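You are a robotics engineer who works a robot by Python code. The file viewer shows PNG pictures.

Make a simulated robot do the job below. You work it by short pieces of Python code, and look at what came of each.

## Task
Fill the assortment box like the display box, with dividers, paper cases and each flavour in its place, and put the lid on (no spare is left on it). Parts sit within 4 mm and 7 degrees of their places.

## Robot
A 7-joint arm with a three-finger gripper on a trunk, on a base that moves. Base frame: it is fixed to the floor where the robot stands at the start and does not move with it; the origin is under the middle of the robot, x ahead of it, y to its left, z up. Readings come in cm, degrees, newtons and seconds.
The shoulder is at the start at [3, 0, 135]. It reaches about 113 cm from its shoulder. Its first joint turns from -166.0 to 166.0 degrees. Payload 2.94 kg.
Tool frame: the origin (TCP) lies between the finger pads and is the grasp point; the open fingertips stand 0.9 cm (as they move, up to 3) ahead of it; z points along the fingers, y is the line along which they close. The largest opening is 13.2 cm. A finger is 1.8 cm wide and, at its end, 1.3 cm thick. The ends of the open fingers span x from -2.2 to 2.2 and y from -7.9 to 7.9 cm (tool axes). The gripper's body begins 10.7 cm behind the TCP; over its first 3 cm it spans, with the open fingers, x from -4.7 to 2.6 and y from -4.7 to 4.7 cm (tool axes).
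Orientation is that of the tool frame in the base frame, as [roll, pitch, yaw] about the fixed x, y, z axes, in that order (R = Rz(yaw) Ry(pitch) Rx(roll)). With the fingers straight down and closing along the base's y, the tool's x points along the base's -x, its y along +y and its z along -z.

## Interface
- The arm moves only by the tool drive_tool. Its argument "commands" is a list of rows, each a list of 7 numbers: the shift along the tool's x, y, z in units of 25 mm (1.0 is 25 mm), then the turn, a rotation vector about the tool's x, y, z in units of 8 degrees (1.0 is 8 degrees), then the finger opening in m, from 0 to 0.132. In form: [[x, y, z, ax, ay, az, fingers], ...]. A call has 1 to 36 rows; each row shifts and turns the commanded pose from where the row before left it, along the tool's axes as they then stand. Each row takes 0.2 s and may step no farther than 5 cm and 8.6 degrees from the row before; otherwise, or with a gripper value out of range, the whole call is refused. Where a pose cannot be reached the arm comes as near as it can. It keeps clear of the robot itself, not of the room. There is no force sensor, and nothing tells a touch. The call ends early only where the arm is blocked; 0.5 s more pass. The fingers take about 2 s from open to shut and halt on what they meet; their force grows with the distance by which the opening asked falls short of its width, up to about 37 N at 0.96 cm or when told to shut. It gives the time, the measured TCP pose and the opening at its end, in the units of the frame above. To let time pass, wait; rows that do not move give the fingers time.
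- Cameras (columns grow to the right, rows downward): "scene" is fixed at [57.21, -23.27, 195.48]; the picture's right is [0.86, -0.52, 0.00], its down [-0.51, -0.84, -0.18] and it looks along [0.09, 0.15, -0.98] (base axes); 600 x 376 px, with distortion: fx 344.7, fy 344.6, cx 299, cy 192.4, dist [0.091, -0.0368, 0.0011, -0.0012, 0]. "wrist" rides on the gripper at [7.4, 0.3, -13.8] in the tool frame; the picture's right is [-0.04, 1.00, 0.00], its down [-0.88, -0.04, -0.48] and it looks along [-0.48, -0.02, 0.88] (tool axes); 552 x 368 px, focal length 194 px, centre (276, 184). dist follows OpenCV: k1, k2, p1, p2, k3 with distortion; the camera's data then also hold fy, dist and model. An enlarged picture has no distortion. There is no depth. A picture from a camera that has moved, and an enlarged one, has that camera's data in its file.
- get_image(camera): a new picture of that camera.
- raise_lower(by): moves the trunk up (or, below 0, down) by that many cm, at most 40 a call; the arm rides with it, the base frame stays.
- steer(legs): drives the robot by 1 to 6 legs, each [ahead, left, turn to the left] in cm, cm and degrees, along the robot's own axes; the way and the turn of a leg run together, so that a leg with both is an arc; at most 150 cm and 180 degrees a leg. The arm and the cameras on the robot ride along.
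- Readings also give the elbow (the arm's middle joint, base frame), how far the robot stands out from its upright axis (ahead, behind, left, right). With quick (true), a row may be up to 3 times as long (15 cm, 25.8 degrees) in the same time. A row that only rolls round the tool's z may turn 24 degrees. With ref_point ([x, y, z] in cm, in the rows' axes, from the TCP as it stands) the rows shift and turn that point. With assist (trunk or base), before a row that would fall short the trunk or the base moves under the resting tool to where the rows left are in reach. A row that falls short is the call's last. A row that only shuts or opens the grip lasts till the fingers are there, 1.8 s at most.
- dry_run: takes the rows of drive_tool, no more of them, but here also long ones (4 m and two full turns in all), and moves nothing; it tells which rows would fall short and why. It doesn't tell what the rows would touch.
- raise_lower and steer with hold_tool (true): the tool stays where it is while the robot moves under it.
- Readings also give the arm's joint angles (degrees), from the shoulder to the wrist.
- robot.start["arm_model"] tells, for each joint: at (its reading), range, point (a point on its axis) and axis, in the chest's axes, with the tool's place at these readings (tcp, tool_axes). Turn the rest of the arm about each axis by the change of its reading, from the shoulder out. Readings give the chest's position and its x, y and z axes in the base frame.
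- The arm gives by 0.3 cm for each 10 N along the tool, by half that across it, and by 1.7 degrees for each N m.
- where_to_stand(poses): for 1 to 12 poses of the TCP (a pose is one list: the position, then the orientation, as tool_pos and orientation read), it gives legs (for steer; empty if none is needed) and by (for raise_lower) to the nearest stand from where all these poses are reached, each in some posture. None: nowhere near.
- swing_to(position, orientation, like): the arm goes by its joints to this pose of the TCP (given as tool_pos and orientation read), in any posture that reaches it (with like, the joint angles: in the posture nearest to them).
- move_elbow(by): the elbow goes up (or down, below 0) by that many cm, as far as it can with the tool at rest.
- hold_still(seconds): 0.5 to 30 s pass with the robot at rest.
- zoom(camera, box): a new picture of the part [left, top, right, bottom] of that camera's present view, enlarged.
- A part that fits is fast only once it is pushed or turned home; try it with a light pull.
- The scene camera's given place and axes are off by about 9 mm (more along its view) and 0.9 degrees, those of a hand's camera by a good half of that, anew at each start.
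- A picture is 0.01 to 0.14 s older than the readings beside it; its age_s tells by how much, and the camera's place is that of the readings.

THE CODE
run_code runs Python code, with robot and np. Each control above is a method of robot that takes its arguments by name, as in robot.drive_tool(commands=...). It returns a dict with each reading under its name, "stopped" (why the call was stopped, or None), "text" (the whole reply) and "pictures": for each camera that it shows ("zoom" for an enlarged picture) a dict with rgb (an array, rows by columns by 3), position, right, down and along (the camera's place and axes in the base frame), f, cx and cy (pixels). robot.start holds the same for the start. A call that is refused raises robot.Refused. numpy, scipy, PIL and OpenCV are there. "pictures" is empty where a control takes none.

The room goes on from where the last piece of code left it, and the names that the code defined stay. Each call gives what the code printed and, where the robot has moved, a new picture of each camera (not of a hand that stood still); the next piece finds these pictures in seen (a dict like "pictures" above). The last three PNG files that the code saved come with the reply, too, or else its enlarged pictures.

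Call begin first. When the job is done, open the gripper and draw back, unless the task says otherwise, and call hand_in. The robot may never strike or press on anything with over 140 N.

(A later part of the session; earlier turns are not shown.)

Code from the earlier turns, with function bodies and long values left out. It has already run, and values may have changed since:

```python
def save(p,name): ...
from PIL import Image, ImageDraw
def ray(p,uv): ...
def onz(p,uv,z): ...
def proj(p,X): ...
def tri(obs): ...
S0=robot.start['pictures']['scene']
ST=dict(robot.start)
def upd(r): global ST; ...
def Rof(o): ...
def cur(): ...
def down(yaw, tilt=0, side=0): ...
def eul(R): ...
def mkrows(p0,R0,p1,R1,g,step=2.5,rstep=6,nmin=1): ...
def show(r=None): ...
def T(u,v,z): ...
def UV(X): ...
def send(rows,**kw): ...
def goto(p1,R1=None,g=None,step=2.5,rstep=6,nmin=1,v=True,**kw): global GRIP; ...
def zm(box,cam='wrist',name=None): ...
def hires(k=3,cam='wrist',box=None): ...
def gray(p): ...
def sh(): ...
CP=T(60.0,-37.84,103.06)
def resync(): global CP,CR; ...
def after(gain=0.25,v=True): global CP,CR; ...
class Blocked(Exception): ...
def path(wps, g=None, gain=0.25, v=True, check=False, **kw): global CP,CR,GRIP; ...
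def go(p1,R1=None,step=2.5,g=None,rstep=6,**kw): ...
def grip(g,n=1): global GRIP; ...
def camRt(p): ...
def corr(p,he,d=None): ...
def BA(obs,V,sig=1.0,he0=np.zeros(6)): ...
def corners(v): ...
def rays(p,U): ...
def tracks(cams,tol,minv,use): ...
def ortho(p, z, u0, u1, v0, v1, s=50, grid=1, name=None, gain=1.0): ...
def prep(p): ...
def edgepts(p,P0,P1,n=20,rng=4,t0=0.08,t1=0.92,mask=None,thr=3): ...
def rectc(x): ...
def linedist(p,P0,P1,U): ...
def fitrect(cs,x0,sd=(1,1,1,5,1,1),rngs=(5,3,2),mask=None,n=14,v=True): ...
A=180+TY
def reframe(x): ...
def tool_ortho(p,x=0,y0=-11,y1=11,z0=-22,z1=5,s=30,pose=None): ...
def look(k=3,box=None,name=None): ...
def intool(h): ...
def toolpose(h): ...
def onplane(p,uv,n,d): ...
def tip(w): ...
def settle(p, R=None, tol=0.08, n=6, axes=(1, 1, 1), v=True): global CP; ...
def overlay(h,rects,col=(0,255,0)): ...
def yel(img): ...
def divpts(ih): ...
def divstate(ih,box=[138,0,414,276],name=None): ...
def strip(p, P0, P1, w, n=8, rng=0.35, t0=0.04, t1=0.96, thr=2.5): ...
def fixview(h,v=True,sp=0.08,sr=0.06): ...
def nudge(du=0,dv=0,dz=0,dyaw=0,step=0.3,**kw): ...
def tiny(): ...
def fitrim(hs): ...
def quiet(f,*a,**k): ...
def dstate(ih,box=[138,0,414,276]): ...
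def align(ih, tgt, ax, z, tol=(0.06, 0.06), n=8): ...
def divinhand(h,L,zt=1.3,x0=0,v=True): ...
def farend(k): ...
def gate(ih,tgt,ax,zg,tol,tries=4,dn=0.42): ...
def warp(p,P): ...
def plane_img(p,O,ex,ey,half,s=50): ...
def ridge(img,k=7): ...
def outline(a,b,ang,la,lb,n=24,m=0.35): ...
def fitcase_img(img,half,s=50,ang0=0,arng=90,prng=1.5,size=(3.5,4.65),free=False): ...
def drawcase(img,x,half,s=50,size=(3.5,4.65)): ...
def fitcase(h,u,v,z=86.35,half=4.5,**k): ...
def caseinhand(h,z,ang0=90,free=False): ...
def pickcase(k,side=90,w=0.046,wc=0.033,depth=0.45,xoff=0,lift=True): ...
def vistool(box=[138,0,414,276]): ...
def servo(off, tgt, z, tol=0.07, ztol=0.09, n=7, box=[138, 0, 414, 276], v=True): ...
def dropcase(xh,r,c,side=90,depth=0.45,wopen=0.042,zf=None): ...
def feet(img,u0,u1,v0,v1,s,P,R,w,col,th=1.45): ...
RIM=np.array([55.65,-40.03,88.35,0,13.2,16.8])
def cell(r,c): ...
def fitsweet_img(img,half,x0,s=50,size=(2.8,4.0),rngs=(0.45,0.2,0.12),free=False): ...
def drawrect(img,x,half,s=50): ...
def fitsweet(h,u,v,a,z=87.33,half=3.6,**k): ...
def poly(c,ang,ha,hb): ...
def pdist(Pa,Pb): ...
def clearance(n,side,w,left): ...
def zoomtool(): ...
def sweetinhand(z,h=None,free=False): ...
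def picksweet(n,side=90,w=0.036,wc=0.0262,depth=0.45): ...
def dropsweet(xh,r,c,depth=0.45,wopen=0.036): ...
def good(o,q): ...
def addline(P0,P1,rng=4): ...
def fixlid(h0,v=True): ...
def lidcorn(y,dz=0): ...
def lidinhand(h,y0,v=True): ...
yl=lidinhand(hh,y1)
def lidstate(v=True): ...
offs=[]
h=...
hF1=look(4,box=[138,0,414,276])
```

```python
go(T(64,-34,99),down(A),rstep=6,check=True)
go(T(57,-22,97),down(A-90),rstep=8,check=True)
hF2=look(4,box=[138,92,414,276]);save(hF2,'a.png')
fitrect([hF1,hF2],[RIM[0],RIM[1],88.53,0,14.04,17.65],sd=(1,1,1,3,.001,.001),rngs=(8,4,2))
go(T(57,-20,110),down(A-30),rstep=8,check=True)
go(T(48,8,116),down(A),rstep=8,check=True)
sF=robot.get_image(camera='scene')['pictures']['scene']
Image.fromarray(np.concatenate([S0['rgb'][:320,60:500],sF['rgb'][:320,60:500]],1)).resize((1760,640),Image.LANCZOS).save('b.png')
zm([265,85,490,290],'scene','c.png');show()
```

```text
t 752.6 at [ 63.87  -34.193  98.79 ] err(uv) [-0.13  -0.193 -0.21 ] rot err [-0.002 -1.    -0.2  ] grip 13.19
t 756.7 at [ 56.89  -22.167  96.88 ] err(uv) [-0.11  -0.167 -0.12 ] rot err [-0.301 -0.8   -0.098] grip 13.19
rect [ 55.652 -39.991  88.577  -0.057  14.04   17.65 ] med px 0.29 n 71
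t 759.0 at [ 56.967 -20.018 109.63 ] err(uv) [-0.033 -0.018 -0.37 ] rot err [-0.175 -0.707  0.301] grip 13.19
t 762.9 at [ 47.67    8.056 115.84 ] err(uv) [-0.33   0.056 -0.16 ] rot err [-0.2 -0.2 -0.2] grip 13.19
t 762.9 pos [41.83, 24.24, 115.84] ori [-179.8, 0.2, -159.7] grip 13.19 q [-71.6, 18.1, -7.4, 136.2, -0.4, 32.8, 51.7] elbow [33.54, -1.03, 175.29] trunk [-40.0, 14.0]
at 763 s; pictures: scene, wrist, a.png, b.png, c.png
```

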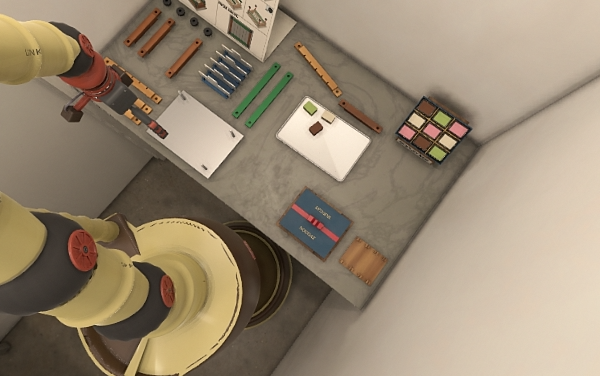

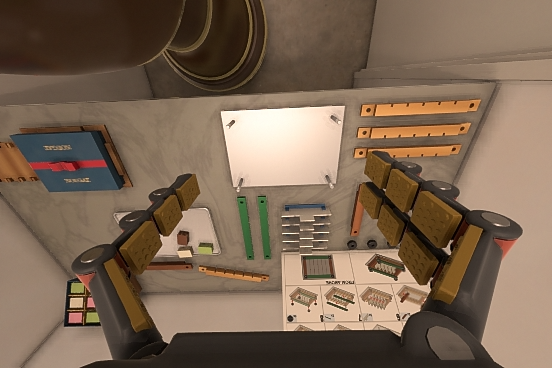

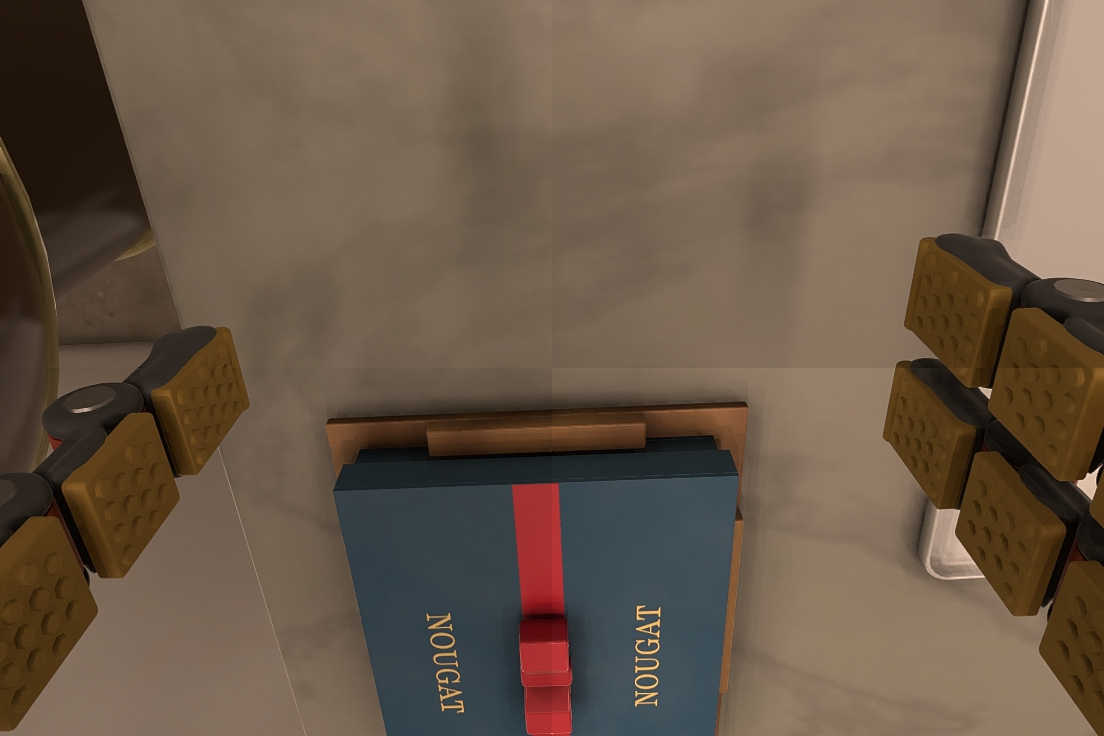

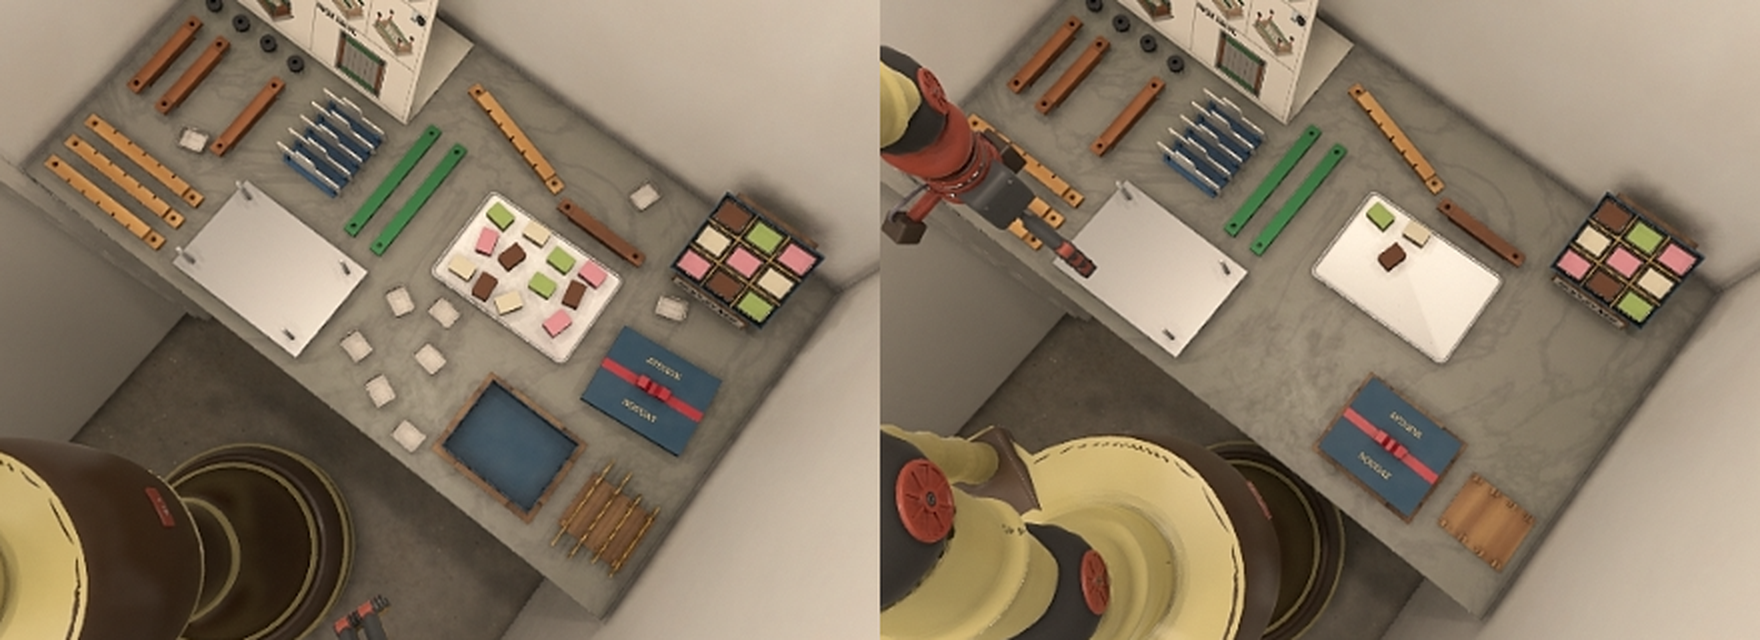

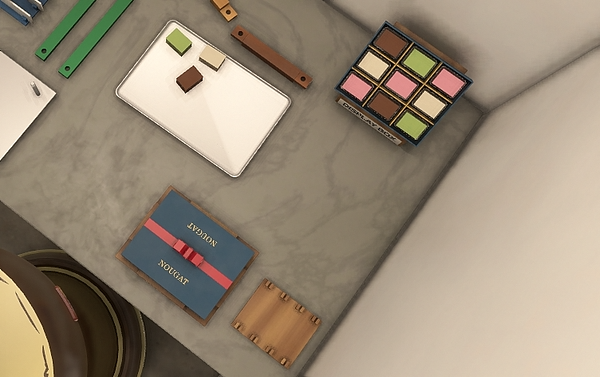

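Request:
hand_in()

```text
Handed in.
```

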